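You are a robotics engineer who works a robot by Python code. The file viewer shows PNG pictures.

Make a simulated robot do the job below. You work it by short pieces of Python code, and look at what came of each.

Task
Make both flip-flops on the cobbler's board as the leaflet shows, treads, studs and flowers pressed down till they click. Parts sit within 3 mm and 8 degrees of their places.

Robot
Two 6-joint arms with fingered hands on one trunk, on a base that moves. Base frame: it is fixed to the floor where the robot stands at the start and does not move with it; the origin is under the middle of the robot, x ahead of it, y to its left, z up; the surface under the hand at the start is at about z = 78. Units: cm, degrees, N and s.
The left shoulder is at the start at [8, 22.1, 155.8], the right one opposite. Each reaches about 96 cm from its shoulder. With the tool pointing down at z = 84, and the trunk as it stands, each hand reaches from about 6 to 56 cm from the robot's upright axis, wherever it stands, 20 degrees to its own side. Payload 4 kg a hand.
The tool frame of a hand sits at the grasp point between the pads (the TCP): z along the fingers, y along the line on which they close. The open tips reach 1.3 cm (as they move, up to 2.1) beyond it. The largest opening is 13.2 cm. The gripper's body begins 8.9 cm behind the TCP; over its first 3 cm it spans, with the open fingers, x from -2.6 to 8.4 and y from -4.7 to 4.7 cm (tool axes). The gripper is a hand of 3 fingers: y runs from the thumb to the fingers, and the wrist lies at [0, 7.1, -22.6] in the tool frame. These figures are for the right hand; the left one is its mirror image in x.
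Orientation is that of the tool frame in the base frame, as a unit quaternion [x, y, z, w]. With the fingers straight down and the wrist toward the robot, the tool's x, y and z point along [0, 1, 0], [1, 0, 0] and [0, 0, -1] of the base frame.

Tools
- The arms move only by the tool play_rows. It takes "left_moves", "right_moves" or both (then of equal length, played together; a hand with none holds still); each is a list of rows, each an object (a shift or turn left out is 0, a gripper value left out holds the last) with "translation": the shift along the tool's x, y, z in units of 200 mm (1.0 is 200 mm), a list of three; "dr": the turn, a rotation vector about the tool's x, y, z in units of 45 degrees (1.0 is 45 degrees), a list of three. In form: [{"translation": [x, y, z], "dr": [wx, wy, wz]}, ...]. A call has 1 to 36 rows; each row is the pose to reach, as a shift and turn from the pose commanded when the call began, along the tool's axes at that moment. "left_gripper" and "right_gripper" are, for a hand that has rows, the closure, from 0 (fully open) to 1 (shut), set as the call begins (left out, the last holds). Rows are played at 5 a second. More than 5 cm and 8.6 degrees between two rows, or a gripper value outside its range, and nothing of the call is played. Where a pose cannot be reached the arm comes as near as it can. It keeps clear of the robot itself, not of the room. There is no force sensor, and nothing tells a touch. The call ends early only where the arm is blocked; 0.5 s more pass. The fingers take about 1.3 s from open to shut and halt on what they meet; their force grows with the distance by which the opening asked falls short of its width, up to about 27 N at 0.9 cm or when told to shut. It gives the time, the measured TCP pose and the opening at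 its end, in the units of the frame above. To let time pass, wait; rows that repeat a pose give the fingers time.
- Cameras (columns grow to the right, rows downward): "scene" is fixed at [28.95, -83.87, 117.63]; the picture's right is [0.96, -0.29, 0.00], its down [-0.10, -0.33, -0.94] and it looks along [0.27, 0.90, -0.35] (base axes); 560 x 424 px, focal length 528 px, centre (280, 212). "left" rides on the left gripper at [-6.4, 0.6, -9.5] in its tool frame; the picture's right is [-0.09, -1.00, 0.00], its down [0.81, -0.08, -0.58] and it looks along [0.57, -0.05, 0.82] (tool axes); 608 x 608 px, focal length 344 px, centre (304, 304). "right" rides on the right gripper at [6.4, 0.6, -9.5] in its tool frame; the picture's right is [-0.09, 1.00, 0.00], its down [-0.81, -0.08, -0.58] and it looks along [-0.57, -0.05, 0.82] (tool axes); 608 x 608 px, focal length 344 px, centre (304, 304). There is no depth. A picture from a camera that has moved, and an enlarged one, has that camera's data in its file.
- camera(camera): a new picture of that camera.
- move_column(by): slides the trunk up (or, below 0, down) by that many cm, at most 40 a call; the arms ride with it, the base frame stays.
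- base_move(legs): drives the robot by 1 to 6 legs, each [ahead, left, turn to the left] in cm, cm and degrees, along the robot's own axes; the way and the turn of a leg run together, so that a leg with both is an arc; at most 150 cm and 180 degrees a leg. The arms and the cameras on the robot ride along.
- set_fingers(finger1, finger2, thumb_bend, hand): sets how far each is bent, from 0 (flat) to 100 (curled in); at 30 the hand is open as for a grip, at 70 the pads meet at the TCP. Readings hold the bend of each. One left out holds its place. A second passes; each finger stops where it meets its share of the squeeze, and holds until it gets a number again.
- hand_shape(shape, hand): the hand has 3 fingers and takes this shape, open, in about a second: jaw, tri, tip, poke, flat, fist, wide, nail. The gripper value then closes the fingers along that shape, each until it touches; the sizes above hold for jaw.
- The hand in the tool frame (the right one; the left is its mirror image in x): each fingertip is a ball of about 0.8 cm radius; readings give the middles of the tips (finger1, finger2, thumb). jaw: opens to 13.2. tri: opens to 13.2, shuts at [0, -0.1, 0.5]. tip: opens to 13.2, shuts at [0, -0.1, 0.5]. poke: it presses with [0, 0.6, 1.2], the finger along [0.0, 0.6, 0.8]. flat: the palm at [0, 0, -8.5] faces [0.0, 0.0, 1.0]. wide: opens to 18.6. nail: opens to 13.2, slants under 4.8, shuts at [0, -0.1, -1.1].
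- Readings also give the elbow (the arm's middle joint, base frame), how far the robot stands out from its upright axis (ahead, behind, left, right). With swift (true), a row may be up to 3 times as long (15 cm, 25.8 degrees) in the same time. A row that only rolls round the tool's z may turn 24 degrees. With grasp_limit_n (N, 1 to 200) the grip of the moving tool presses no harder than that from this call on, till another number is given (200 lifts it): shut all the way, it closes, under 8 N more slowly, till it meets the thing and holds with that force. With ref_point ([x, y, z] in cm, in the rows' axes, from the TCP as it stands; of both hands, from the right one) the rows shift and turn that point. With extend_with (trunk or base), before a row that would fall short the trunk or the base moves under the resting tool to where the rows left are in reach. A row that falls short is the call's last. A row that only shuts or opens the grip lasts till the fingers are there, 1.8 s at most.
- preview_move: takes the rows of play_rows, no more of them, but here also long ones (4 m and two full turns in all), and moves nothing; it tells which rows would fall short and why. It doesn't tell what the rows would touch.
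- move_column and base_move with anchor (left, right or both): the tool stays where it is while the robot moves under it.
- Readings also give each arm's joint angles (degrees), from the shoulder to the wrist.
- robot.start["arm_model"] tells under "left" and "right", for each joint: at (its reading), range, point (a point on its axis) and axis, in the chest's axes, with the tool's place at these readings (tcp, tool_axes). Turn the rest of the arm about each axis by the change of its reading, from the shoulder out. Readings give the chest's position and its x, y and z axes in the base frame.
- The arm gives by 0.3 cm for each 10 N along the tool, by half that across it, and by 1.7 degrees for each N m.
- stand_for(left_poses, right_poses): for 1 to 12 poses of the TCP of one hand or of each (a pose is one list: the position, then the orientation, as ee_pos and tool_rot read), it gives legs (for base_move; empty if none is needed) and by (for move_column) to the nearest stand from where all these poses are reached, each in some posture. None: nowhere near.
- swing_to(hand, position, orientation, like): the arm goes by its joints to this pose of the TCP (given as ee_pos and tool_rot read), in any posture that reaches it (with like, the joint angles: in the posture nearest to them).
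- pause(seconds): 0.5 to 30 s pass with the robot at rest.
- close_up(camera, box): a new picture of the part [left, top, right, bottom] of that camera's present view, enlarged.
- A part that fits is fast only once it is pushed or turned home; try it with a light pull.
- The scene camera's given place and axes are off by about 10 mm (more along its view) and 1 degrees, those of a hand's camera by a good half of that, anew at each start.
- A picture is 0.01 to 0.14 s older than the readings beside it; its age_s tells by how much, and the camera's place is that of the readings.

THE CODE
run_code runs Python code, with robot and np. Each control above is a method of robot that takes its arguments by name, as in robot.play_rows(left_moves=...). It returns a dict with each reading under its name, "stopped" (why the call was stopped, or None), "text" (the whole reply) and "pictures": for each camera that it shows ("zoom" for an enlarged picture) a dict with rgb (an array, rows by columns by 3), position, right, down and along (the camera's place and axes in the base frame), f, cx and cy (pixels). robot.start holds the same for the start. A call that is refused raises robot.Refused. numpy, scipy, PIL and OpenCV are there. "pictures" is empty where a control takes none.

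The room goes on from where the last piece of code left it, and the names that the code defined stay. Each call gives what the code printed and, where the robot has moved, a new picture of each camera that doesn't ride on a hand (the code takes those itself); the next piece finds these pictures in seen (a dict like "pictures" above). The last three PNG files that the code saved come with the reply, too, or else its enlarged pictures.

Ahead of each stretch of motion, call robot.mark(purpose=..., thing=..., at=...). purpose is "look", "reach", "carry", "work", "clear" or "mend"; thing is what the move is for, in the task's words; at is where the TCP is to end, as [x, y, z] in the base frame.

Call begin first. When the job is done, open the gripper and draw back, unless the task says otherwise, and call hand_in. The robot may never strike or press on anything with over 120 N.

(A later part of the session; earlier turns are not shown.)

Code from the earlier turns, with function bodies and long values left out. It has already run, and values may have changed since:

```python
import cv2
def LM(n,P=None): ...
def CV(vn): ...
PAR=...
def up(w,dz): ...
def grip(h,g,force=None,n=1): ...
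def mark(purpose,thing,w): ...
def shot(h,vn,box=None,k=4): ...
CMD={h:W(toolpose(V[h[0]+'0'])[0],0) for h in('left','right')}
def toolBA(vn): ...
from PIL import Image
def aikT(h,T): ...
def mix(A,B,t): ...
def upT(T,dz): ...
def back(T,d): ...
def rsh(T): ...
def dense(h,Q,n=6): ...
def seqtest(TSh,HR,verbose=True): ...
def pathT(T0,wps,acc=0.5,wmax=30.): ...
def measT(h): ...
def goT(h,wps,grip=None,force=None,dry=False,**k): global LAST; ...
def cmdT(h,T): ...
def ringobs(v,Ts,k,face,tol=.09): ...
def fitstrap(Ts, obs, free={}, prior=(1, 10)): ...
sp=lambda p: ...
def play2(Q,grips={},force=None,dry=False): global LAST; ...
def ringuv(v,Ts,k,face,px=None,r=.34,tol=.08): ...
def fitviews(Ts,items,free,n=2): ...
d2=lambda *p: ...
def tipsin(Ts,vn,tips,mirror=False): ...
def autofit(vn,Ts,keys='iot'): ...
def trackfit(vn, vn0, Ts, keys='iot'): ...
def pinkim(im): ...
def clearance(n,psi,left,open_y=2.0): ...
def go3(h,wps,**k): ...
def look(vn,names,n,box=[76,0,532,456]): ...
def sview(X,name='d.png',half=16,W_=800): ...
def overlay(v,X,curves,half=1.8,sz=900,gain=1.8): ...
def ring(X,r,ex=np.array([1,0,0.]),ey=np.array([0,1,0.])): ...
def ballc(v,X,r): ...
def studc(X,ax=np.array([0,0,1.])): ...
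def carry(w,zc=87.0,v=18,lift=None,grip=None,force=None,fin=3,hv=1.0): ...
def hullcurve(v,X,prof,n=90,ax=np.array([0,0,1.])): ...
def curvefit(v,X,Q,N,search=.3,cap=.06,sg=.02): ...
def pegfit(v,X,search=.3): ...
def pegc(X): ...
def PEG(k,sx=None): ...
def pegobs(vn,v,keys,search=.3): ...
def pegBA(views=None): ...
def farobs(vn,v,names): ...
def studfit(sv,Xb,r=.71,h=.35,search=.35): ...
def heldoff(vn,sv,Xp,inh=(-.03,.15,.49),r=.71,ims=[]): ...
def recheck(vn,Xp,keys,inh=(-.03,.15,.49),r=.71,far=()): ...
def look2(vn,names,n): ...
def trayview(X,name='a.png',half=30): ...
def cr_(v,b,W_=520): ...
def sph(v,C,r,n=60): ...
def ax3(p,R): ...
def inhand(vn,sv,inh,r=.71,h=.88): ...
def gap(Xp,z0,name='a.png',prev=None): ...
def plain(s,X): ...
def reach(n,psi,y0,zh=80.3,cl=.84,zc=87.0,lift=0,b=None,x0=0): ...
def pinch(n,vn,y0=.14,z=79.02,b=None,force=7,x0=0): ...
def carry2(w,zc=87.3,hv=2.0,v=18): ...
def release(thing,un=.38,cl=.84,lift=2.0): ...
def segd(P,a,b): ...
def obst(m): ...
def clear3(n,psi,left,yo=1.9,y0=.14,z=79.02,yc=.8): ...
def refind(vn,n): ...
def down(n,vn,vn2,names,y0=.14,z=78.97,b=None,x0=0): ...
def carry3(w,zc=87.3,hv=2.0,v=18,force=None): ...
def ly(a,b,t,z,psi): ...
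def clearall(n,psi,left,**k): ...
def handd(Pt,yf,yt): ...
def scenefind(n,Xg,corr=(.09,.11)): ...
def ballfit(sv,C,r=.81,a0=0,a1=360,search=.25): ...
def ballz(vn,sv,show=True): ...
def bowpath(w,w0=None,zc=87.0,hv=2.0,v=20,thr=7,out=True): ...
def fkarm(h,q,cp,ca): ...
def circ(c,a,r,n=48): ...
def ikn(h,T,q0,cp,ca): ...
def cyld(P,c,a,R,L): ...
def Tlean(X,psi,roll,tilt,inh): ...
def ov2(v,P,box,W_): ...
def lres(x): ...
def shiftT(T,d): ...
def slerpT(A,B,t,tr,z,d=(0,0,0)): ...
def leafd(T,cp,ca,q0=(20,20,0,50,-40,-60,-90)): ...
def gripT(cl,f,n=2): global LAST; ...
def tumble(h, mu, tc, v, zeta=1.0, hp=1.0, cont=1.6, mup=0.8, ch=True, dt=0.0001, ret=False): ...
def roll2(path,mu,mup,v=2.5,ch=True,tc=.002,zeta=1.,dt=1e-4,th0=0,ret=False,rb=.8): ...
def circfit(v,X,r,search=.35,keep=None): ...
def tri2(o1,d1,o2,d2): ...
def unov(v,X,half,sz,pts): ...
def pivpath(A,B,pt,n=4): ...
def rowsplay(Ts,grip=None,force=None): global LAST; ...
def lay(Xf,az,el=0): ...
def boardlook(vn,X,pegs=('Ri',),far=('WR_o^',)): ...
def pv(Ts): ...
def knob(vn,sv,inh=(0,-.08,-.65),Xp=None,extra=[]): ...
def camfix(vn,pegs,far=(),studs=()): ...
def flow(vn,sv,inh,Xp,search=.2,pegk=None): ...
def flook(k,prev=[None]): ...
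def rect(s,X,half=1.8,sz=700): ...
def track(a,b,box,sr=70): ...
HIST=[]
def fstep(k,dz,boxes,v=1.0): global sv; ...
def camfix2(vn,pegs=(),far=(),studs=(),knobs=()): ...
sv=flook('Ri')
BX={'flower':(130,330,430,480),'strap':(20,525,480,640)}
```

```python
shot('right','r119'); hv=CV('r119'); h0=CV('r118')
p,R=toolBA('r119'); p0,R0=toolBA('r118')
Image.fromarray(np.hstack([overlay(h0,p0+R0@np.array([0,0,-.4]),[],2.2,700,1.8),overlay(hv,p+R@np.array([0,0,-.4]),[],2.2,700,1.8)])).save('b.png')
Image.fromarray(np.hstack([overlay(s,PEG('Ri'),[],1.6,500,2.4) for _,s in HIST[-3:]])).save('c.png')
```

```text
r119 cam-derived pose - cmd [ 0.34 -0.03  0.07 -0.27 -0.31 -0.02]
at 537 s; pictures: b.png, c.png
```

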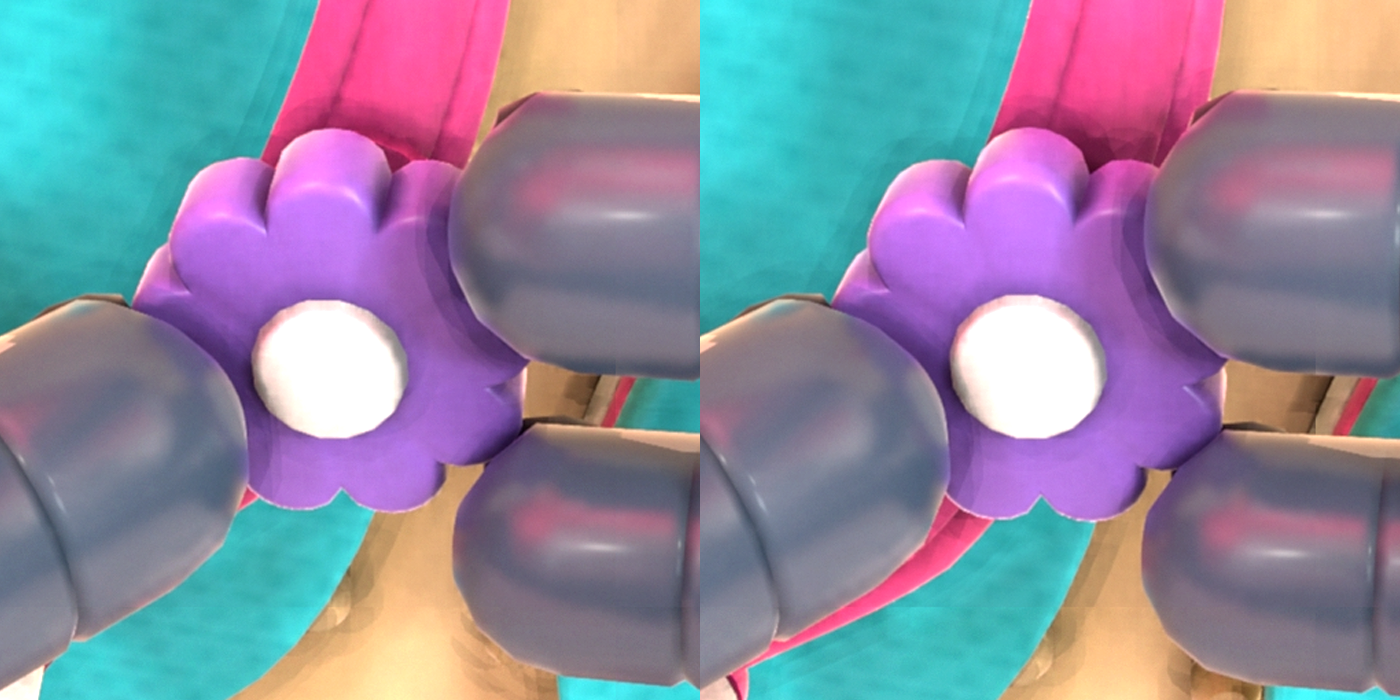

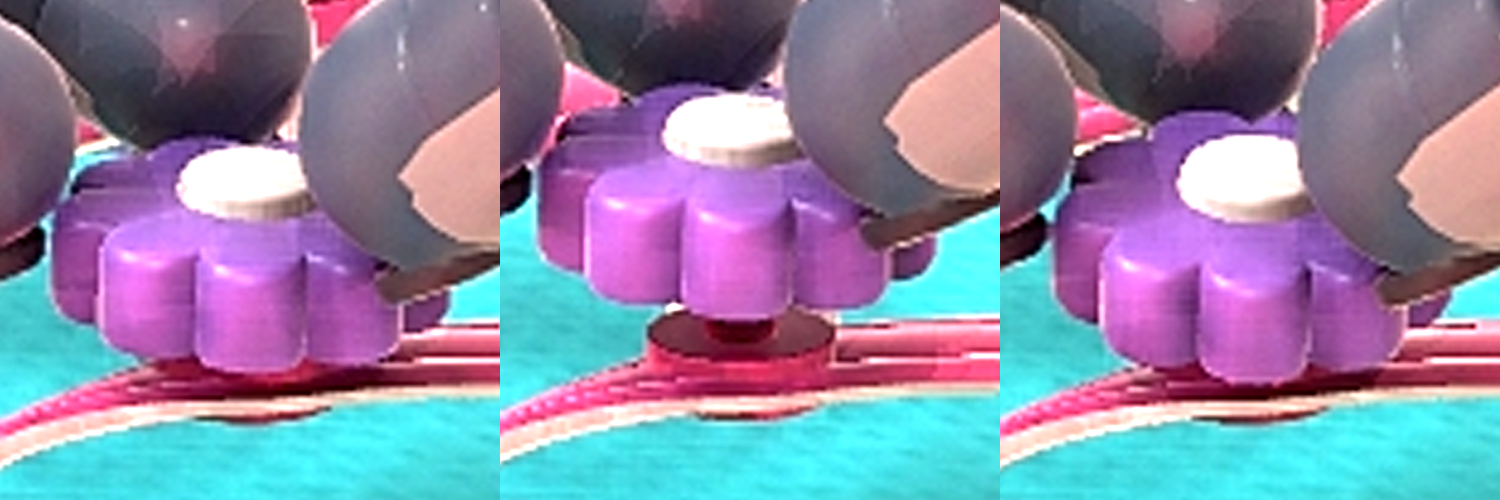

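```python
fstep('Ri',-.13,BX,v=1.0)
```

```text
4 rows every row is in reach (17, 'el')
right t 537.4 stop None meas-cmd [ 0.15 -0.22  0.23] [ 0.07 -0.22 -0.35] open 1.23 [[1.14, 1.46, -1.17], [-1.16, 1.32, -1.07], [0.01, -1.56, -1.35]] [-15.6, -25.6, 0.0, 106.5, -37.3, -95.8, -68.1]
cmd z 84.42 meas-cmd 0.23 flower [0.026 0.039] q0.94 | strap [0.005 0.006] q0.98
at 537 s; pictures: scene, d.png, a.png
```

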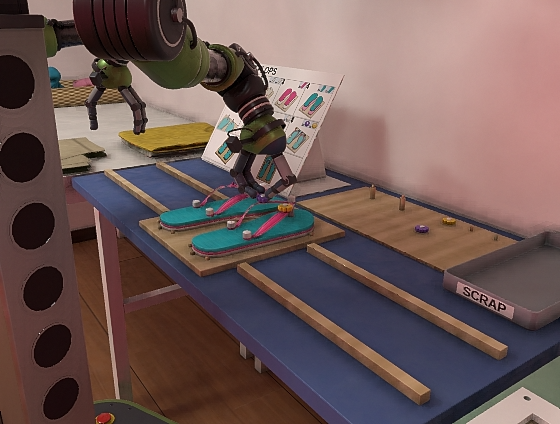

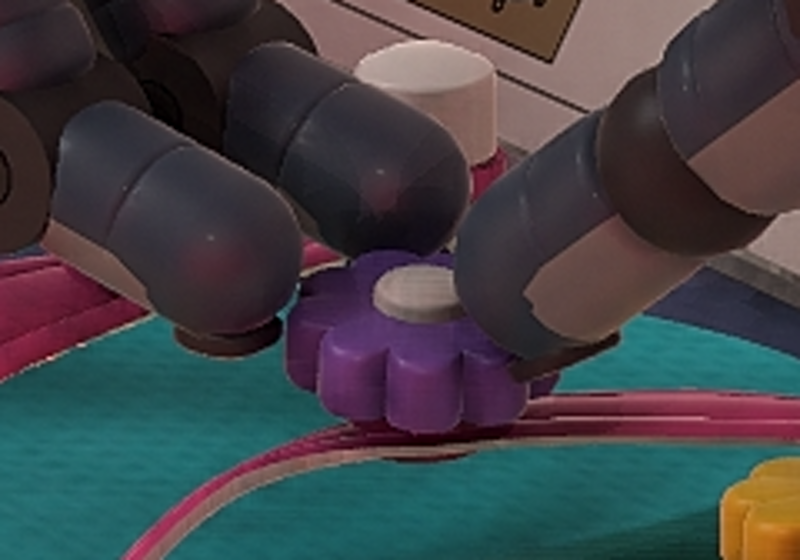

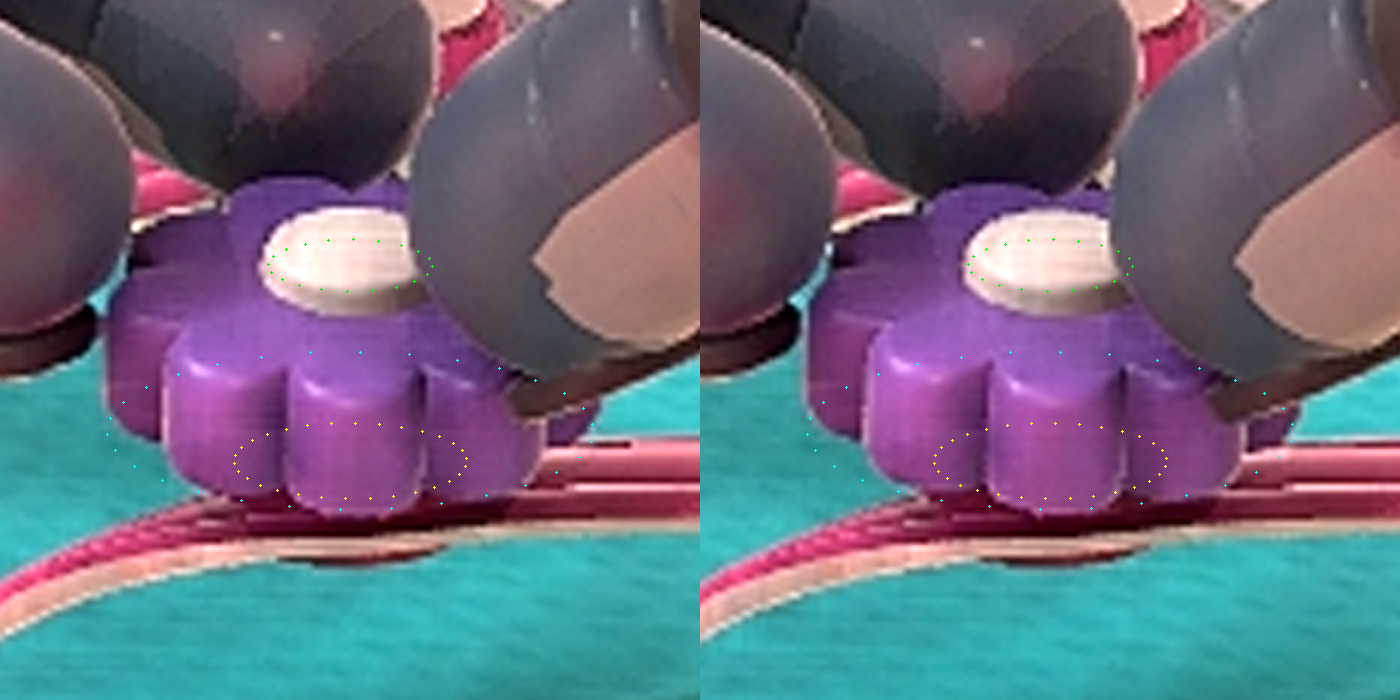

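```python
fstep('Ri',-.15,BX,v=1.0)
```

```text
4 rows every row is in reach (17, 'el')
right t 538.3 stop None meas-cmd [ 0.05 -0.15  0.24] [ 0.22 -0.29 -0.21] open 1.22 [[1.14, 1.46, -1.17], [-1.19, 1.28, -1.26], [-0.01, -1.41, -1.31]] [-15.6, -25.5, 0.0, 106.3, -37.3, -95.6, -68.0]
cmd z 84.27 meas-cmd 0.24 flower [0.046 0.028] q0.94 | strap [0.021 0.006] q0.98
at 538 s; pictures: scene, d.png, a.png
```

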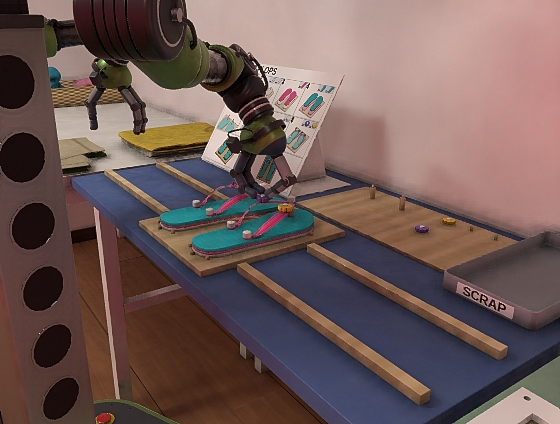

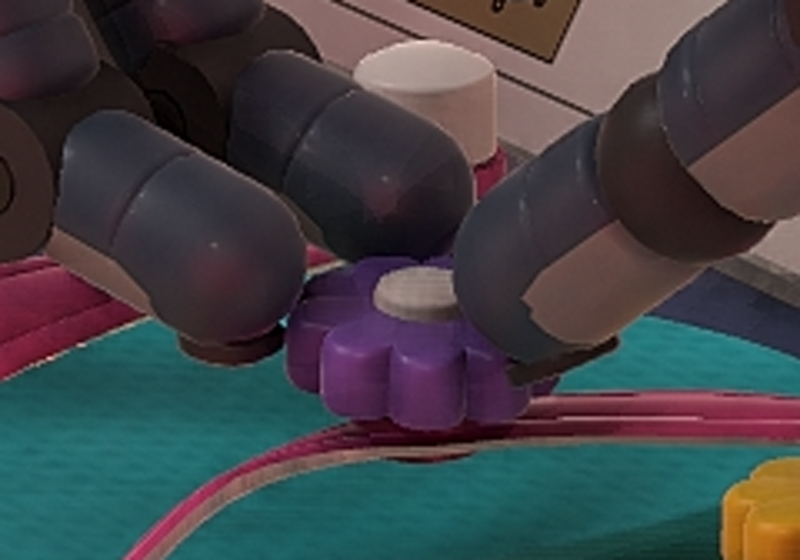

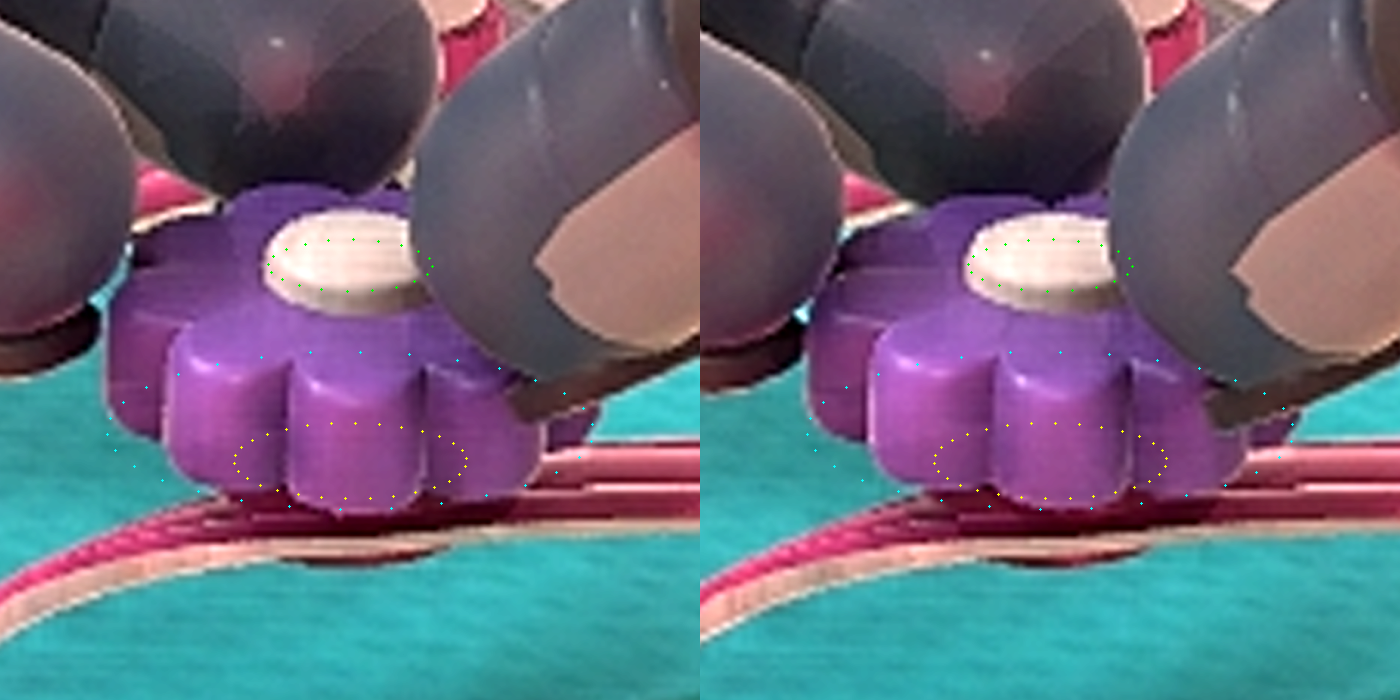

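```python
fstep('Ri',-.36,BX,v=1.0)
Image.fromarray(np.hstack([gap(LM(n),-.6)[1] for n in ('WR_o^','WR_i^')])).save('c.png')
```

```text
5 rows every row is in reach (17, 'el')
right t 539.5 stop None meas-cmd [ 0.06 -0.02  0.36] [ 0.22 -0.29 -0.21] open 1.23 [[1.19, 1.41, -1.06], [-1.24, 1.2, -1.17], [0.03, -1.11, -1.48]] [-15.7, -25.5, 0.0, 105.8, -37.3, -95.3, -67.6]
cmd z 83.91 meas-cmd 0.36 flower [0.062 0.017] q0.86 | strap [0.015 0.033] q0.97
at 540 s; pictures: scene, a.png, d.png, c.png
```

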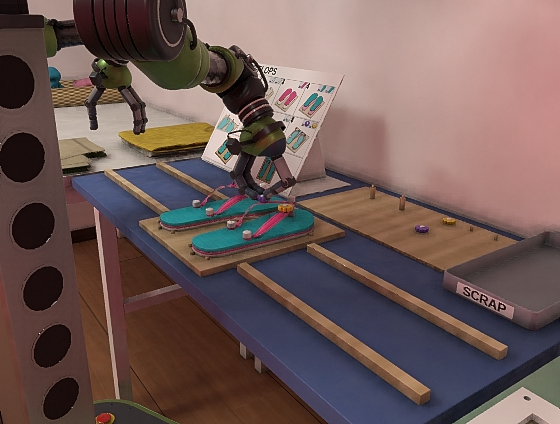

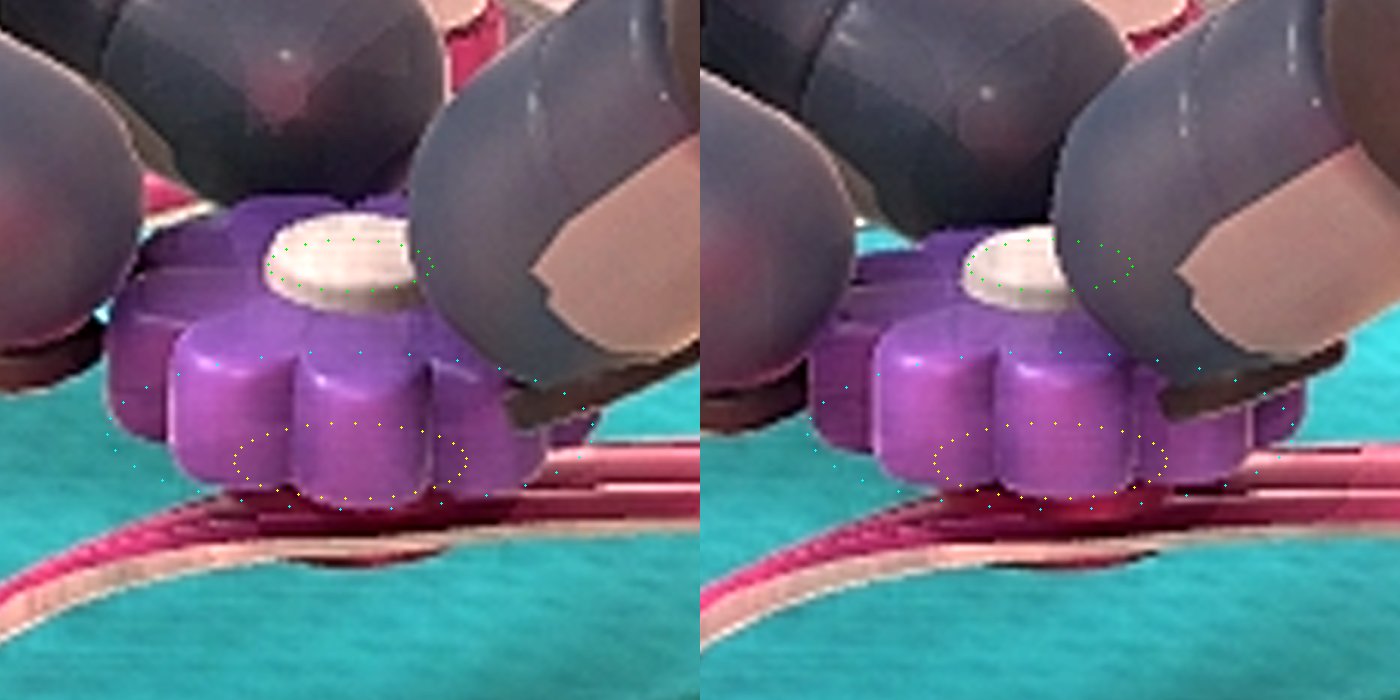

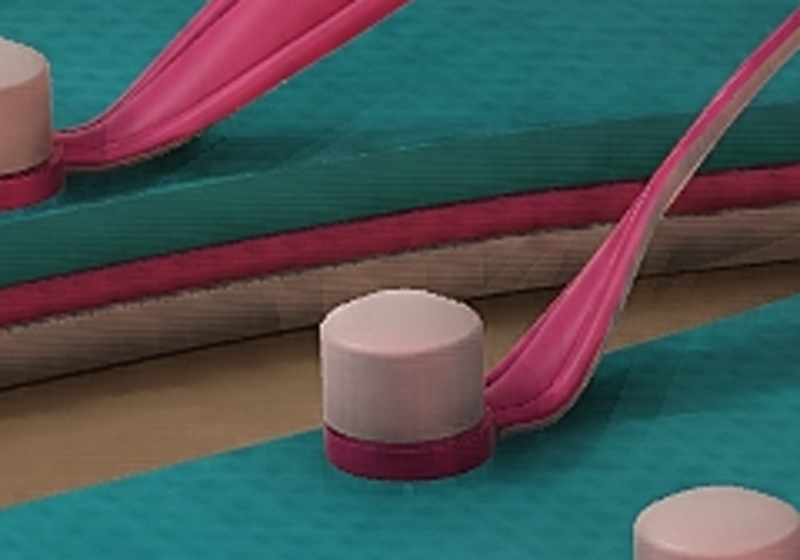

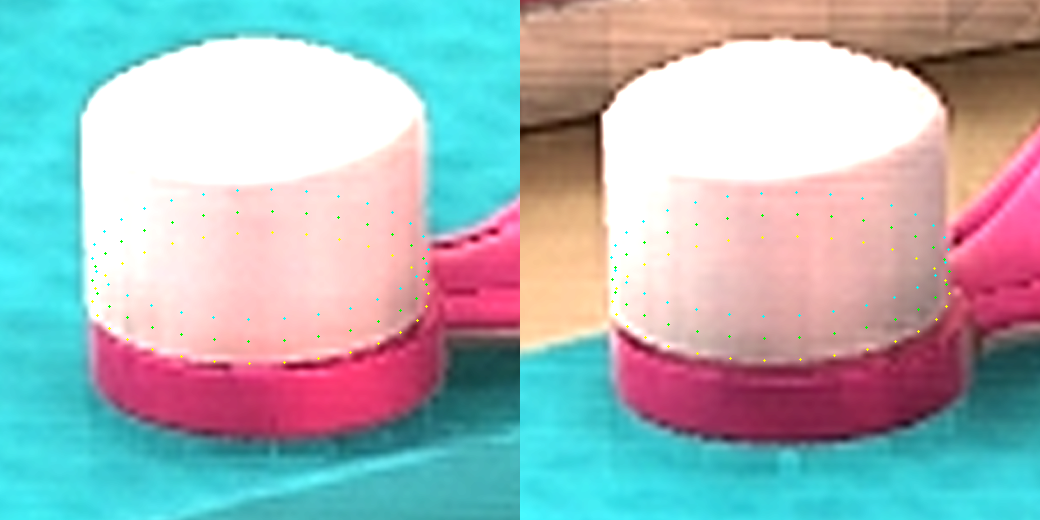

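```python
w=CMD['right'].copy()
go3('right',[(up(w,.34),1.5)]); go3('right',[(up(w,.72),.7)],grip=.8,force=7)
fstep('Ri',0,BX); F0=rect(sv,PEG('Ri'))
grip('right',1.0,2,2)
fstep('Ri',0,BX)
```

```text
4 rows every row is in reach (17, 'el')
right t 540.5 stop None meas-cmd [ 0.03 -0.02  0.05] [ 0.07 -0.22 -0.21] open 1.17 [[1.25, 1.26, -1.03], [-1.24, 1.2, -1.17], [-0.02, -1.17, -1.59]] [-15.8, -25.5, 0.0, 105.9, -37.3, -95.5, -67.6]
6 rows every row is in reach (17, 'el')
right t 542.4 stop None meas-cmd [ 0.02 -0.06  0.05] [ 0.07 -0.22 -0.21] open 2.56 [[1.27, 2.14, -1.06], [-1.23, 2.07, -1.14], [-0.02, -2.2, -1.21]] [-15.8, -25.7, 0.0, 106.5, -37.3, -95.8, -67.9]
cmd z 84.63 meas-cmd 0.05 flower [ 0.062 -0.006] q0.84 | strap [0.057 0.006] q0.97
right t 543.6 stop None meas [ 52.43   5.79  84.69 127.34  -0.29  -0.14] -cmd [ 0.02 -0.07  0.06 -0.21 -0.29 -0.14] open 1.5 tips [[1.21, 1.64, -1.08], [-1.17, 1.59, -1.05], [0.07, -1.61, -1.2]] q [-15.8, -25.7, 0.0, 106.5, -37.3, -95.8, -67.9] chest z 151.77
cmd z 84.63 meas-cmd 0.06 flower [-0.082 -0.022] q0.88 | strap [-0.041 -0.033] q0.97
at 544 s; pictures: scene, d.png, a.png
```

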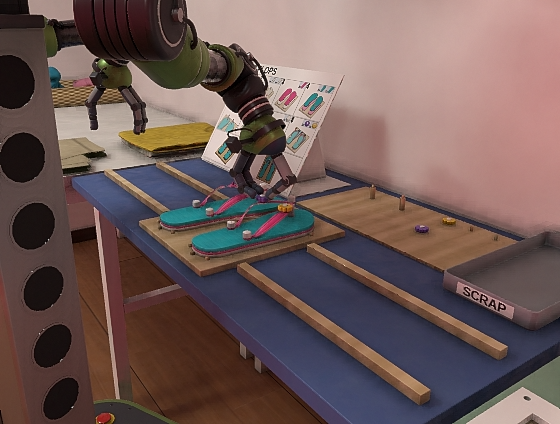

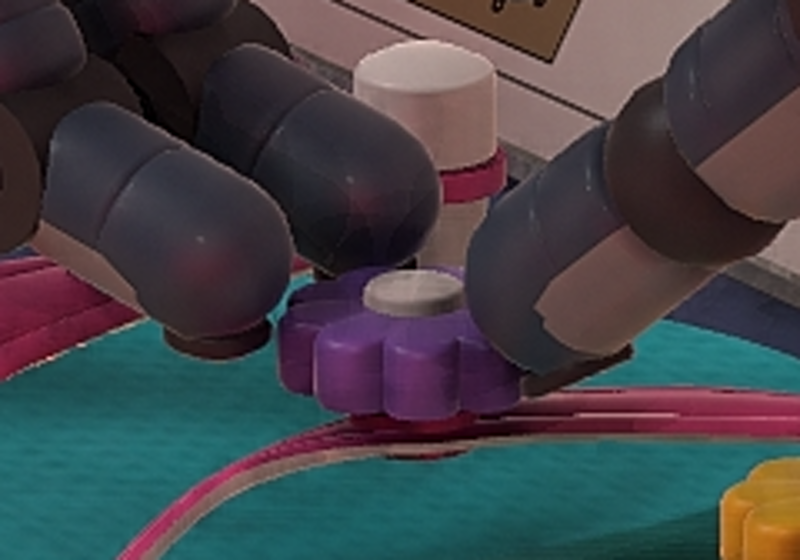

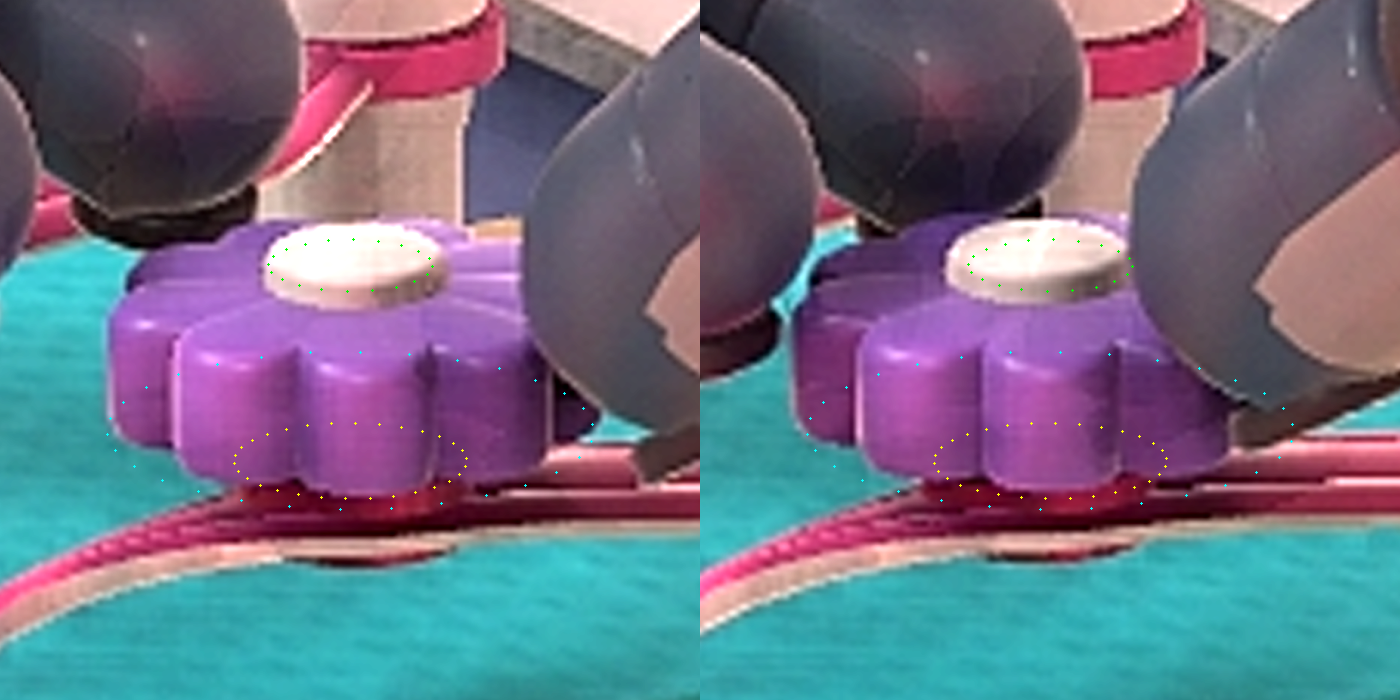

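```python
F0=rect(sv,PEG('Ri')); BX={'flower':(130,330,430,480),'strap':(20,525,480,640),'f2':(120,60,370,200),'thumb':(460,100,690,380)}
fstep('Ri',.22,BX,v=.6)
```

```text
5 rows every row is in reach (17, 'el')
right t 544.9 stop None meas-cmd [ 0.12 -0.11 -0.07] [ 0.29 -0.14 -0.21] open 1.39 [[1.21, 1.45, -1.16], [-1.14, 1.51, -1.09], [0.0, -1.55, -1.22]] [-15.6, -25.7, 0.0, 107.0, -37.3, -96.0, -68.3]
cmd z 84.85 meas-cmd -0.07 flower [ 0.118 -0.033] q0.91 | strap [ 0.077 -0.033] q0.96 | f2 [ 0.139 -0.32 ] q0.93 | thumb [-0.041 -0.375] q0.93
at 545 s; pictures: scene, d.png, a.png
```

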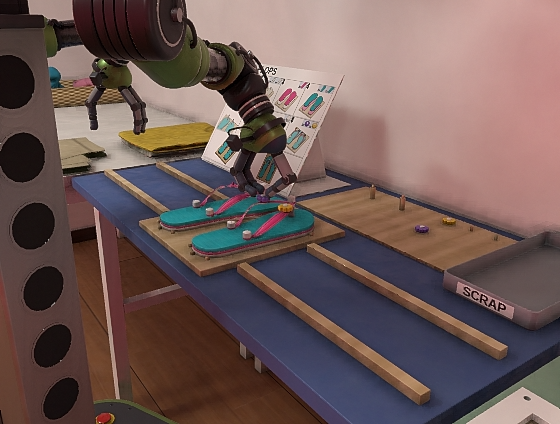

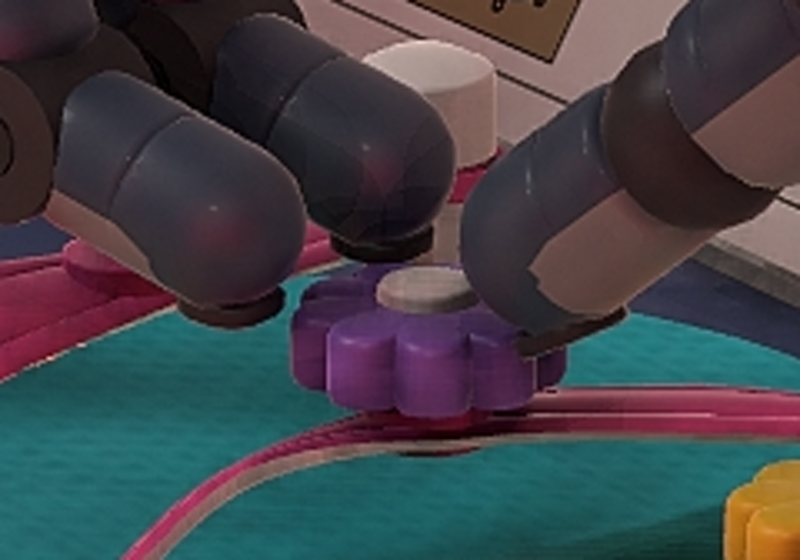

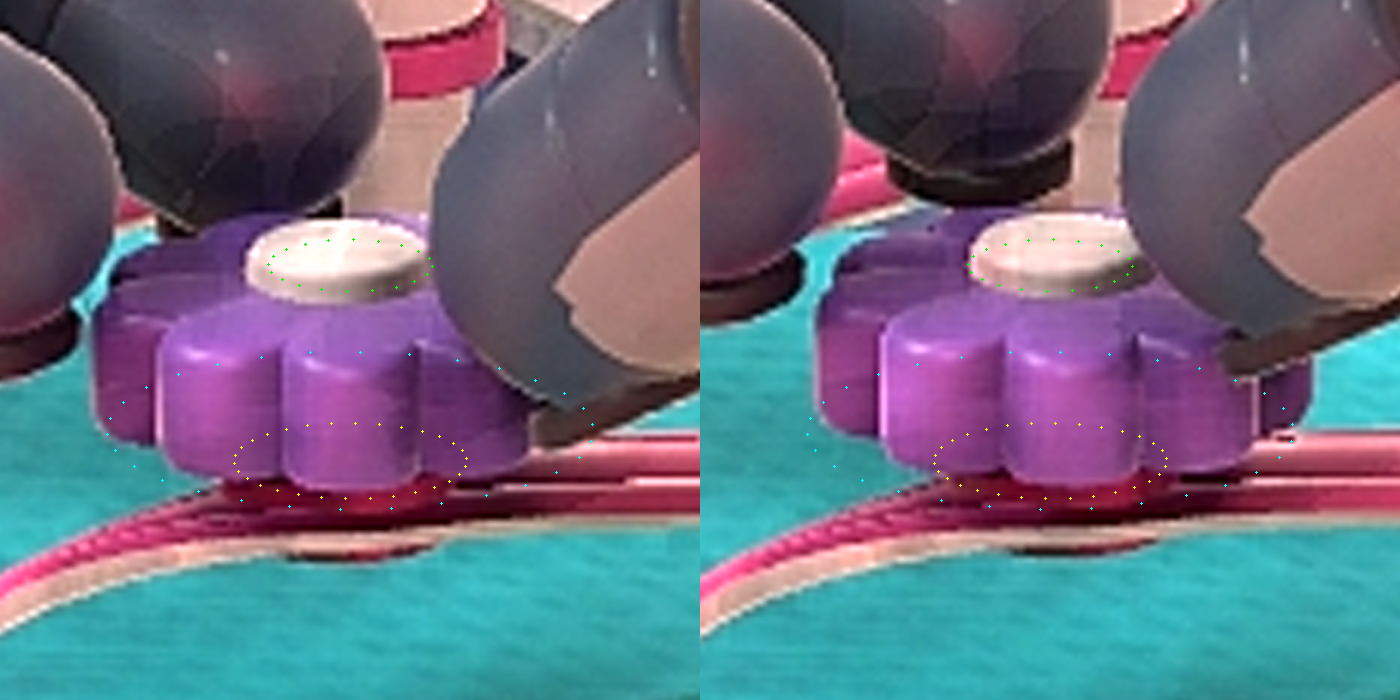

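```python
def track2(a,b,box,sr=45):
    x0,y0,x1,y1=box; t=a[y0:y1,x0:x1].astype(np.float32); X0,Y0=max(x0-sr,0),max(y0-sr,0)
    S=b[Y0:min(y1+sr,b.shape[0]),X0:min(x1+sr,b.shape[1])].astype(np.float32)
    m=cv2.matchTemplate(S,t,cv2.TM_CCOEFF_NORMED); iy,ix=np.unravel_index(m.argmax(),m.shape)
    return np.array([ix+X0-x0,iy+Y0-y0]),round(float(m.max()),2)
print(len(HIST),[round(z,2) for z,_ in HIST])
Hs=HIST[-9:]; A=rect(HIST[-3][1],PEG('Ri'))
for z,s in Hs:
    b=rect(s,PEG('Ri')); print(round(z,2),'button',*track2(A,b,(265,535,475,585)),'knob',*track2(A,b,(245,215,400,320),80),'Lpetal',*track2(A,b,(90,340,200,470),80),'front',*track2(A,b,(280,350,440,505),80))
Image.fromarray(np.vstack([np.hstack([overlay(s,PEG('Ri')+[0,0,-.2],[],1.5,500,2.6) for _,s in Hs[i:i+3]]) for i in (0,3,6)])).save('c.png')
```

```text
19 [np.float64(84.48), np.float64(84.28), np.float64(84.08), np.float64(85.68), np.float64(84.72), np.float64(84.47), np.float64(84.15), np.float64(84.68), np.float64(85.1), np.float64(86.6), np.float64(84.14), np.float64(84.88), np.float64(84.55), np.float64(84.42), np.float64(84.27), np.float64(83.91), np.float64(84.63), np.float64(84.63), np.float64(84.85)]
84.14 button [-13  -1] 0.95 knob [-3  1] 0.92 Lpetal [-9  0] 0.74 front [-17   6] 0.94
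84.88 button [-14  -6] 0.95 knob [-22 -64] 0.91 Lpetal [-27 -56] 0.71 front [-31 -58] 0.81
84.55 button [-11  -1] 0.97 knob [-6  2] 0.8 Lpetal [-8  5] 0.79 front [-12  19] 0.89
84.42 button [-12   0] 0.97 knob [-1 -6] 0.83 Lpetal [-6  3] 0.79 front [-11  17] 0.89
84.27 button [-8  0] 0.98 knob [ 0 -4] 0.87 Lpetal [-2  7] 0.75 front [-5 11] 0.93
83.91 button [-3  4] 0.92 knob [-5  4] 0.66 Lpetal [1 5] 0.63 front [-2  3] 0.9
84.63 button [0 0] 1.0 knob [0 0] 1.0 Lpetal [0 0] 1.0 front [0 0] 1.0
84.63 button [-14  -5] 0.95 knob [-18  -3] 0.91 Lpetal [-17  -3] 0.85 front [-18  -4] 0.94
84.85 button [ 11 -11] 0.95 knob [ 6 -9] 0.92 Lpetal [  7 -10] 0.94 front [  5 -10] 0.95
at 545 s; pictures: c.png
```

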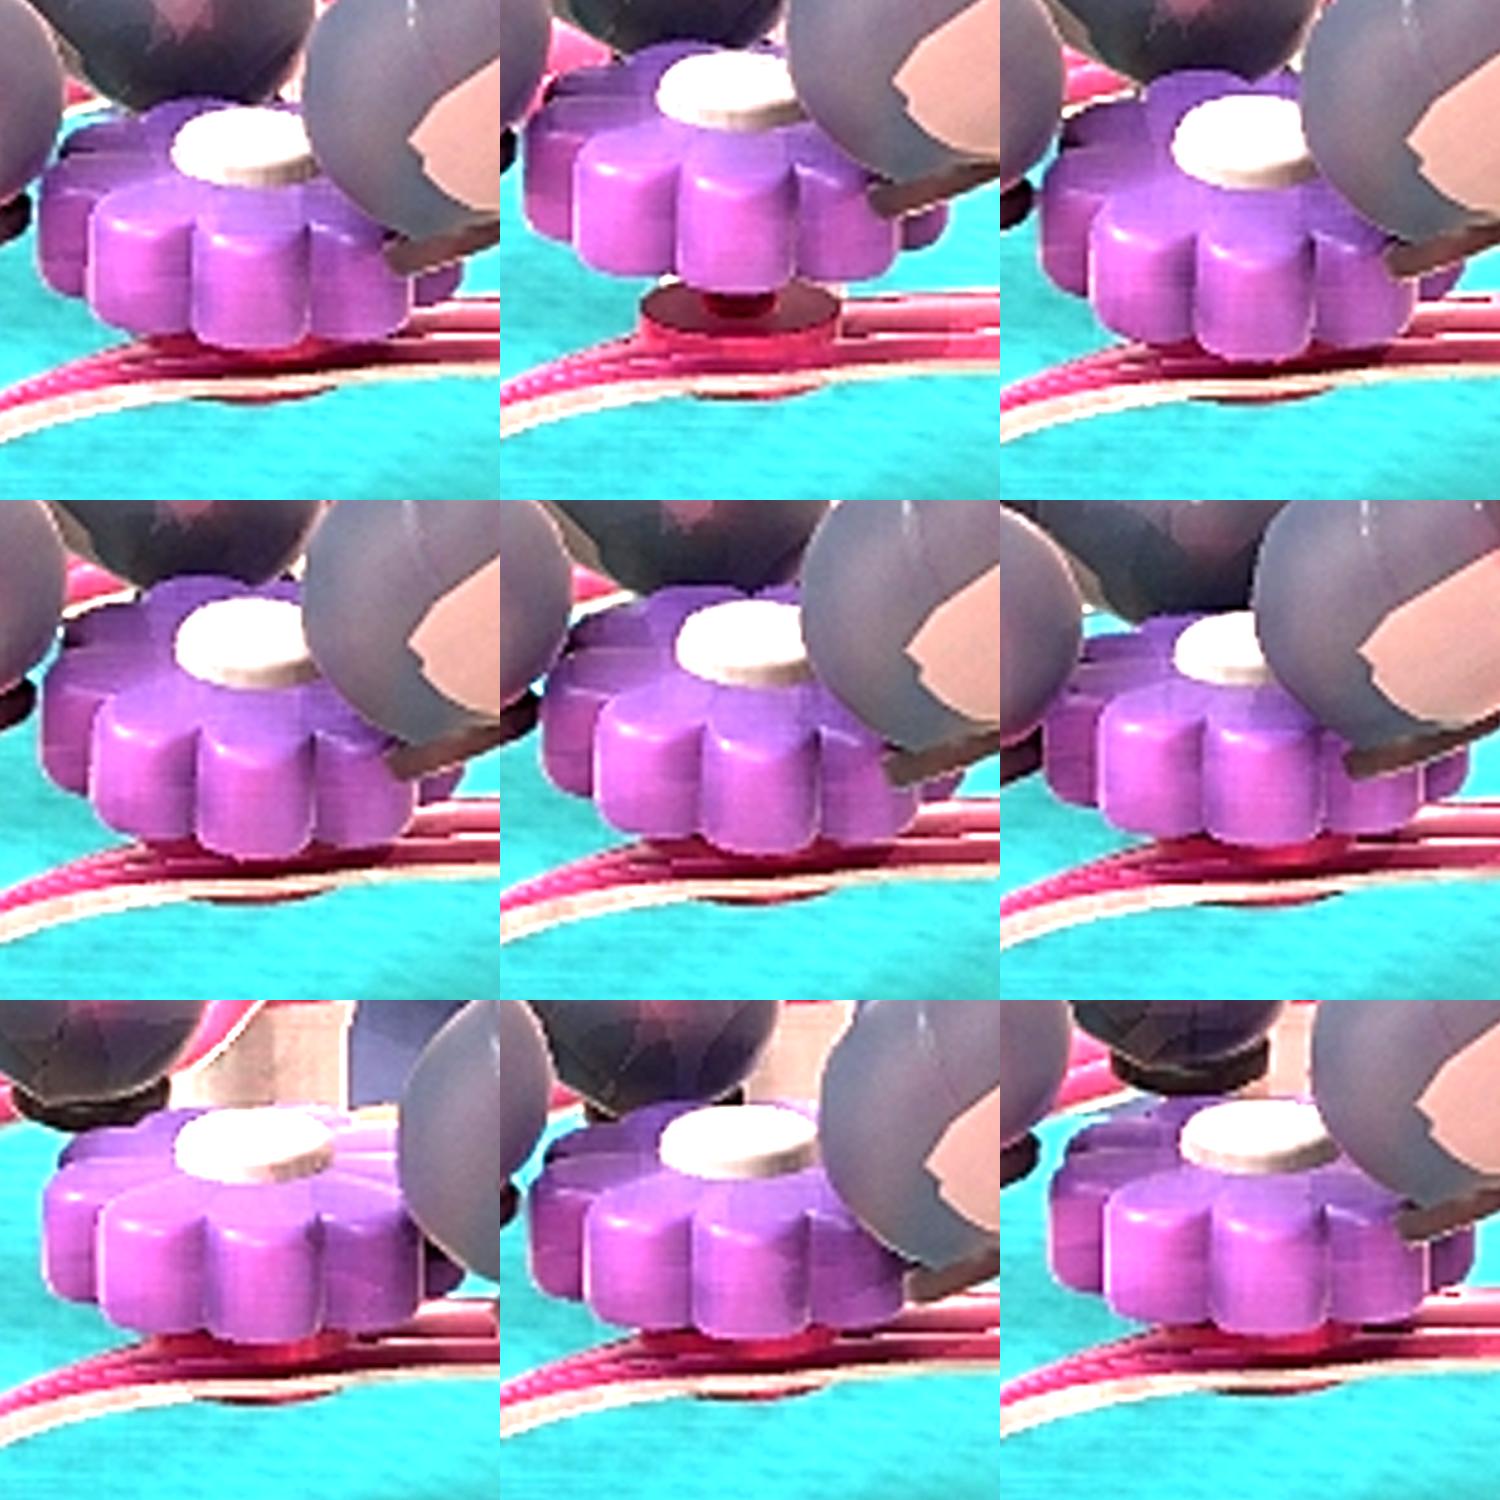

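```python
w=CMD['right'].copy(); mark('clear','purple flower',up(w,1.6))
grip('right',.785,7); go3('right',[(up(w,1.6),5)])
fstep('Ri',0,BX)
b=rect(sv,PEG('Ri')); print('button',*track2(A,b,(265,535,475,585)),'knob',*track2(A,b,(245,215,400,320),80),'Lpetal',*track2(A,b,(90,340,200,470),80),'front',*track2(A,b,(280,350,440,505),80))
Image.fromarray(np.hstack([gap(LM(n),-.6)[1] for n in ('WR_o^','WR_i^','WR_t^')])).save('c.png')
print([k for k in PAR.keys() if not k.startswith('e_')])
```

```text
right t 546.3 stop None meas [ 52.52   5.7   84.77 127.2   -0.25  -0.04] -cmd [ 0.11 -0.16 -0.08 -0.35 -0.25 -0.04] open 2.86 tips [[1.19, 2.2, -1.15], [-1.14, 2.17, -1.05], [0.04, -2.23, -1.2]] q [-15.5, -25.7, 0.0, 107.0, -37.3, -96.0, -68.4] chest z 151.77
5 rows every row is in reach (17, 'el')
right t 547.7 stop None meas-cmd [ 0.15 -0.07  0.05] [ 0.18 -0.18 -0.35] open 2.85 [[1.19, 2.2, -1.15], [-1.14, 2.17, -1.05], [0.04, -2.23, -1.2]] [-15.6, -26.3, 0.0, 110.1, -37.5, -98.1, -69.8]
cmd z 86.45 meas-cmd 0.05 flower [ 0.098 -0.006] q0.86 | strap [0.062 0.   ] q0.97 | f2 [-0.36   0.325] q0.22 | thumb [-0.36   0.209] q0.07
button [ 3 -6] 0.96 knob [ 3 -5] 0.9 Lpetal [ 3 -6] 0.96 front [ 4 -6] 0.93
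['m_scene', 'm_left', 'm_right', 'pat', 'zw', 'zp', 'zt', 'zg', 'hpin', 'pR', 'pL', 'tR', 'tL', 'wL', 'wR', 'board', 'pegs', 'tipright0', 'tipright1', 'tipright2', 'tipleft0', 'tipleft1', 'tipleft2', 'ringAr', 'ringAl', 'ringBr', 'ringBl', 'WR', 'zW', 'WL', 'WR0', 'WR1', 'WR2', 'WL0', 'WR3', 'zWL', 'zWR', 'tu1', 'tu2', 'st1', 'st2', 'st3', 'st4', 'st5', 'st6', 'fp1', 'fp2', 'fy1', 'fy2', 'st1b', 'st7', 'st8', 'st9']
at 548 s; pictures: scene, a.png, d.png, c.png
```

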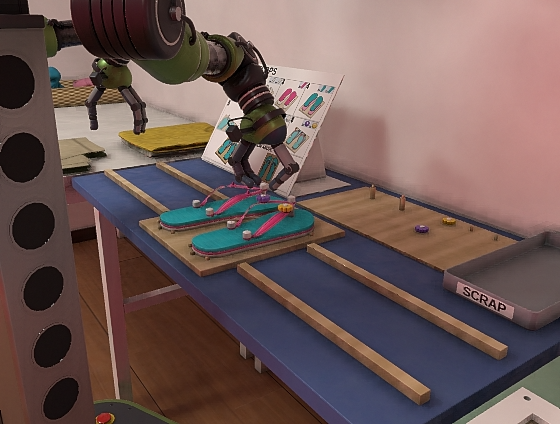

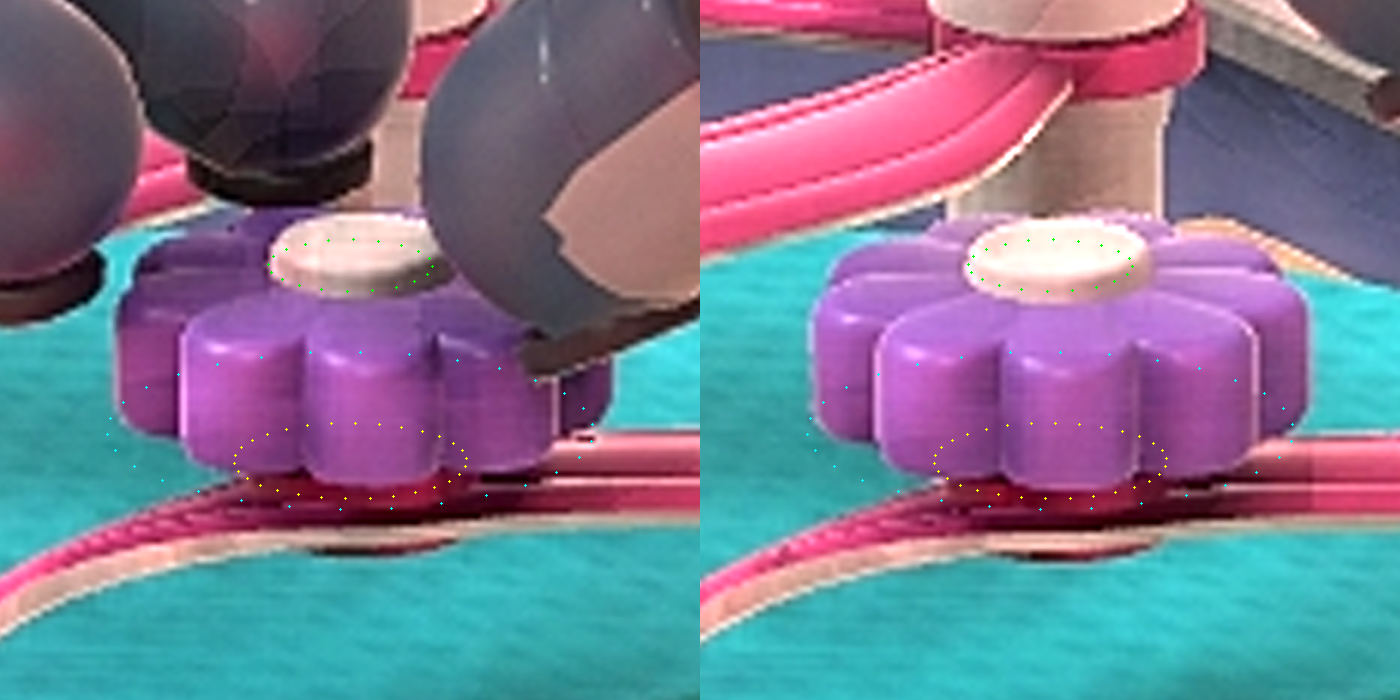

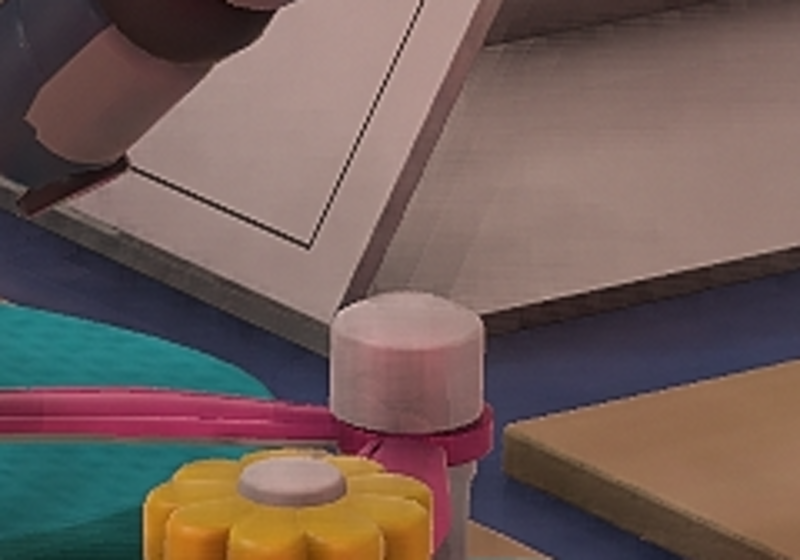

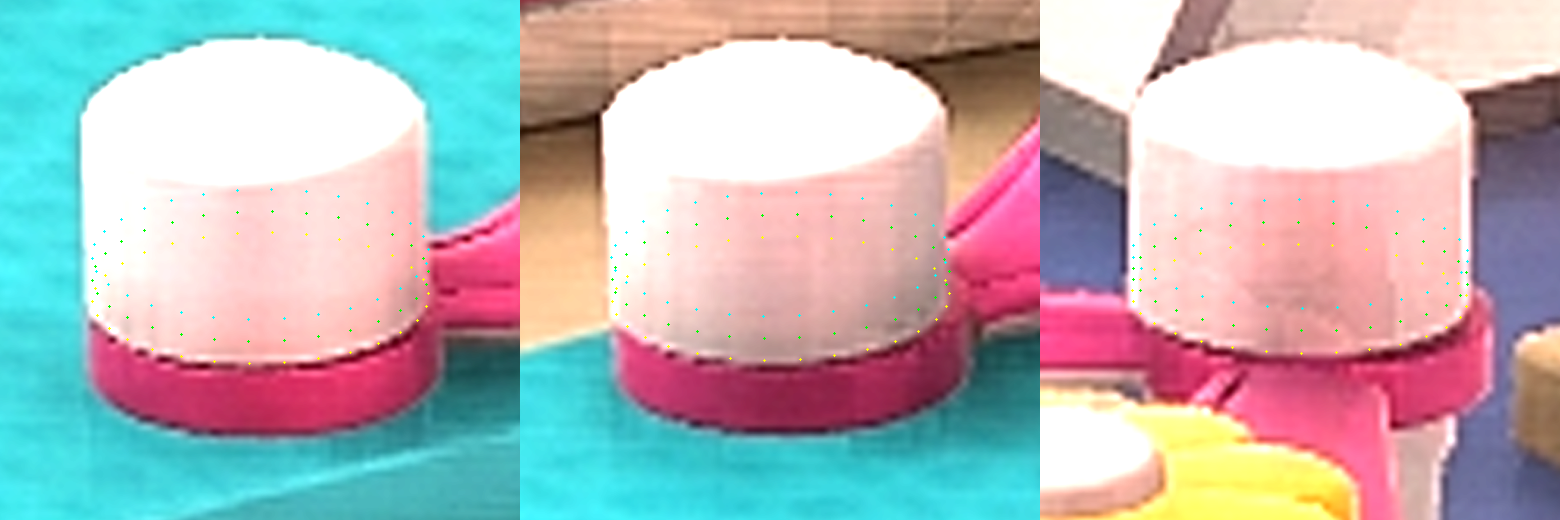

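```python
A0=rect(HIST[9][1],PEG('Ro'))
def gtrack(a,b,box,sr=30):
    f=lambda im: cv2.GaussianBlur(np.linalg.norm(np.stack([cv2.Sobel(cv2.GaussianBlur(np.log(im.astype(np.float32)+12),(0,0),2),cv2.CV_32F,i,1-i) for i in (0,1)],-1).reshape(*im.shape[:2],-1),axis=2),(0,0),1)
    return track2(f(a),f(b),box,sr)
for z,s in HIST[:10]:
    b=rect(s,PEG('Ro')); print(round(z,2),'strapL',*gtrack(A0,b,(60,490,240,620)),'strapR',*gtrack(A0,b,(330,560,460,690)),'| Lpetal',*gtrack(A0,b,(85,360,200,480)),'front',*gtrack(A0,b,(235,420,400,510)),'R',*gtrack(A0,b,(500,420,610,480)))
```

```text
84.48 strapL [-5  6] 0.96 strapR [ 5 -2] 0.89 | Lpetal [1 0] 0.88 front [ 2 11] 0.89 R [ 0 15] 0.84
84.28 strapL [11  0] 0.96 strapR [6 3] 0.89 | Lpetal [5 1] 0.87 front [ 5 11] 0.92 R [ 4 15] 0.86
84.08 strapL [1 6] 0.94 strapR [6 2] 0.88 | Lpetal [4 1] 0.85 front [ 3 12] 0.88 R [ 1 18] 0.79
85.68 strapL [0 0] 0.96 strapR [ 5 -5] 0.9 | Lpetal [-5  2] 0.92 front [-4  4] 0.92 R [-5  5] 0.88
84.72 strapL [0 6] 0.96 strapR [5 1] 0.9 | Lpetal [-2  4] 0.84 front [-3  8] 0.92 R [-4 12] 0.87
84.47 strapL [0 6] 0.96 strapR [1 4] 0.87 | Lpetal [-6  4] 0.84 front [-4 10] 0.93 R [-5 12] 0.9
84.15 strapL [-1  6] 0.96 strapR [1 4] 0.9 | Lpetal [-6  5] 0.86 front [-4 10] 0.93 R [-5 11] 0.91
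84.68 strapL [-11   5] 0.97 strapR [ 0 -4] 0.89 | Lpetal [-10   3] 0.9 front [-10   6] 0.96 R [-10   7] 0.79
85.1 strapL [-12  -5] 0.95 strapR [ -1 -13] 0.8 | Lpetal [ -4 -10] 0.72 front [ -4 -11] 0.95 R [ -5 -11] 0.84
86.6 strapL [0 0] 1.0 strapR [0 0] 1.0 | Lpetal [0 0] 1.0 front [0 0] 1.0 R [0 0] 1.0
at 548 s; pictures: none, as the robot has not moved
```

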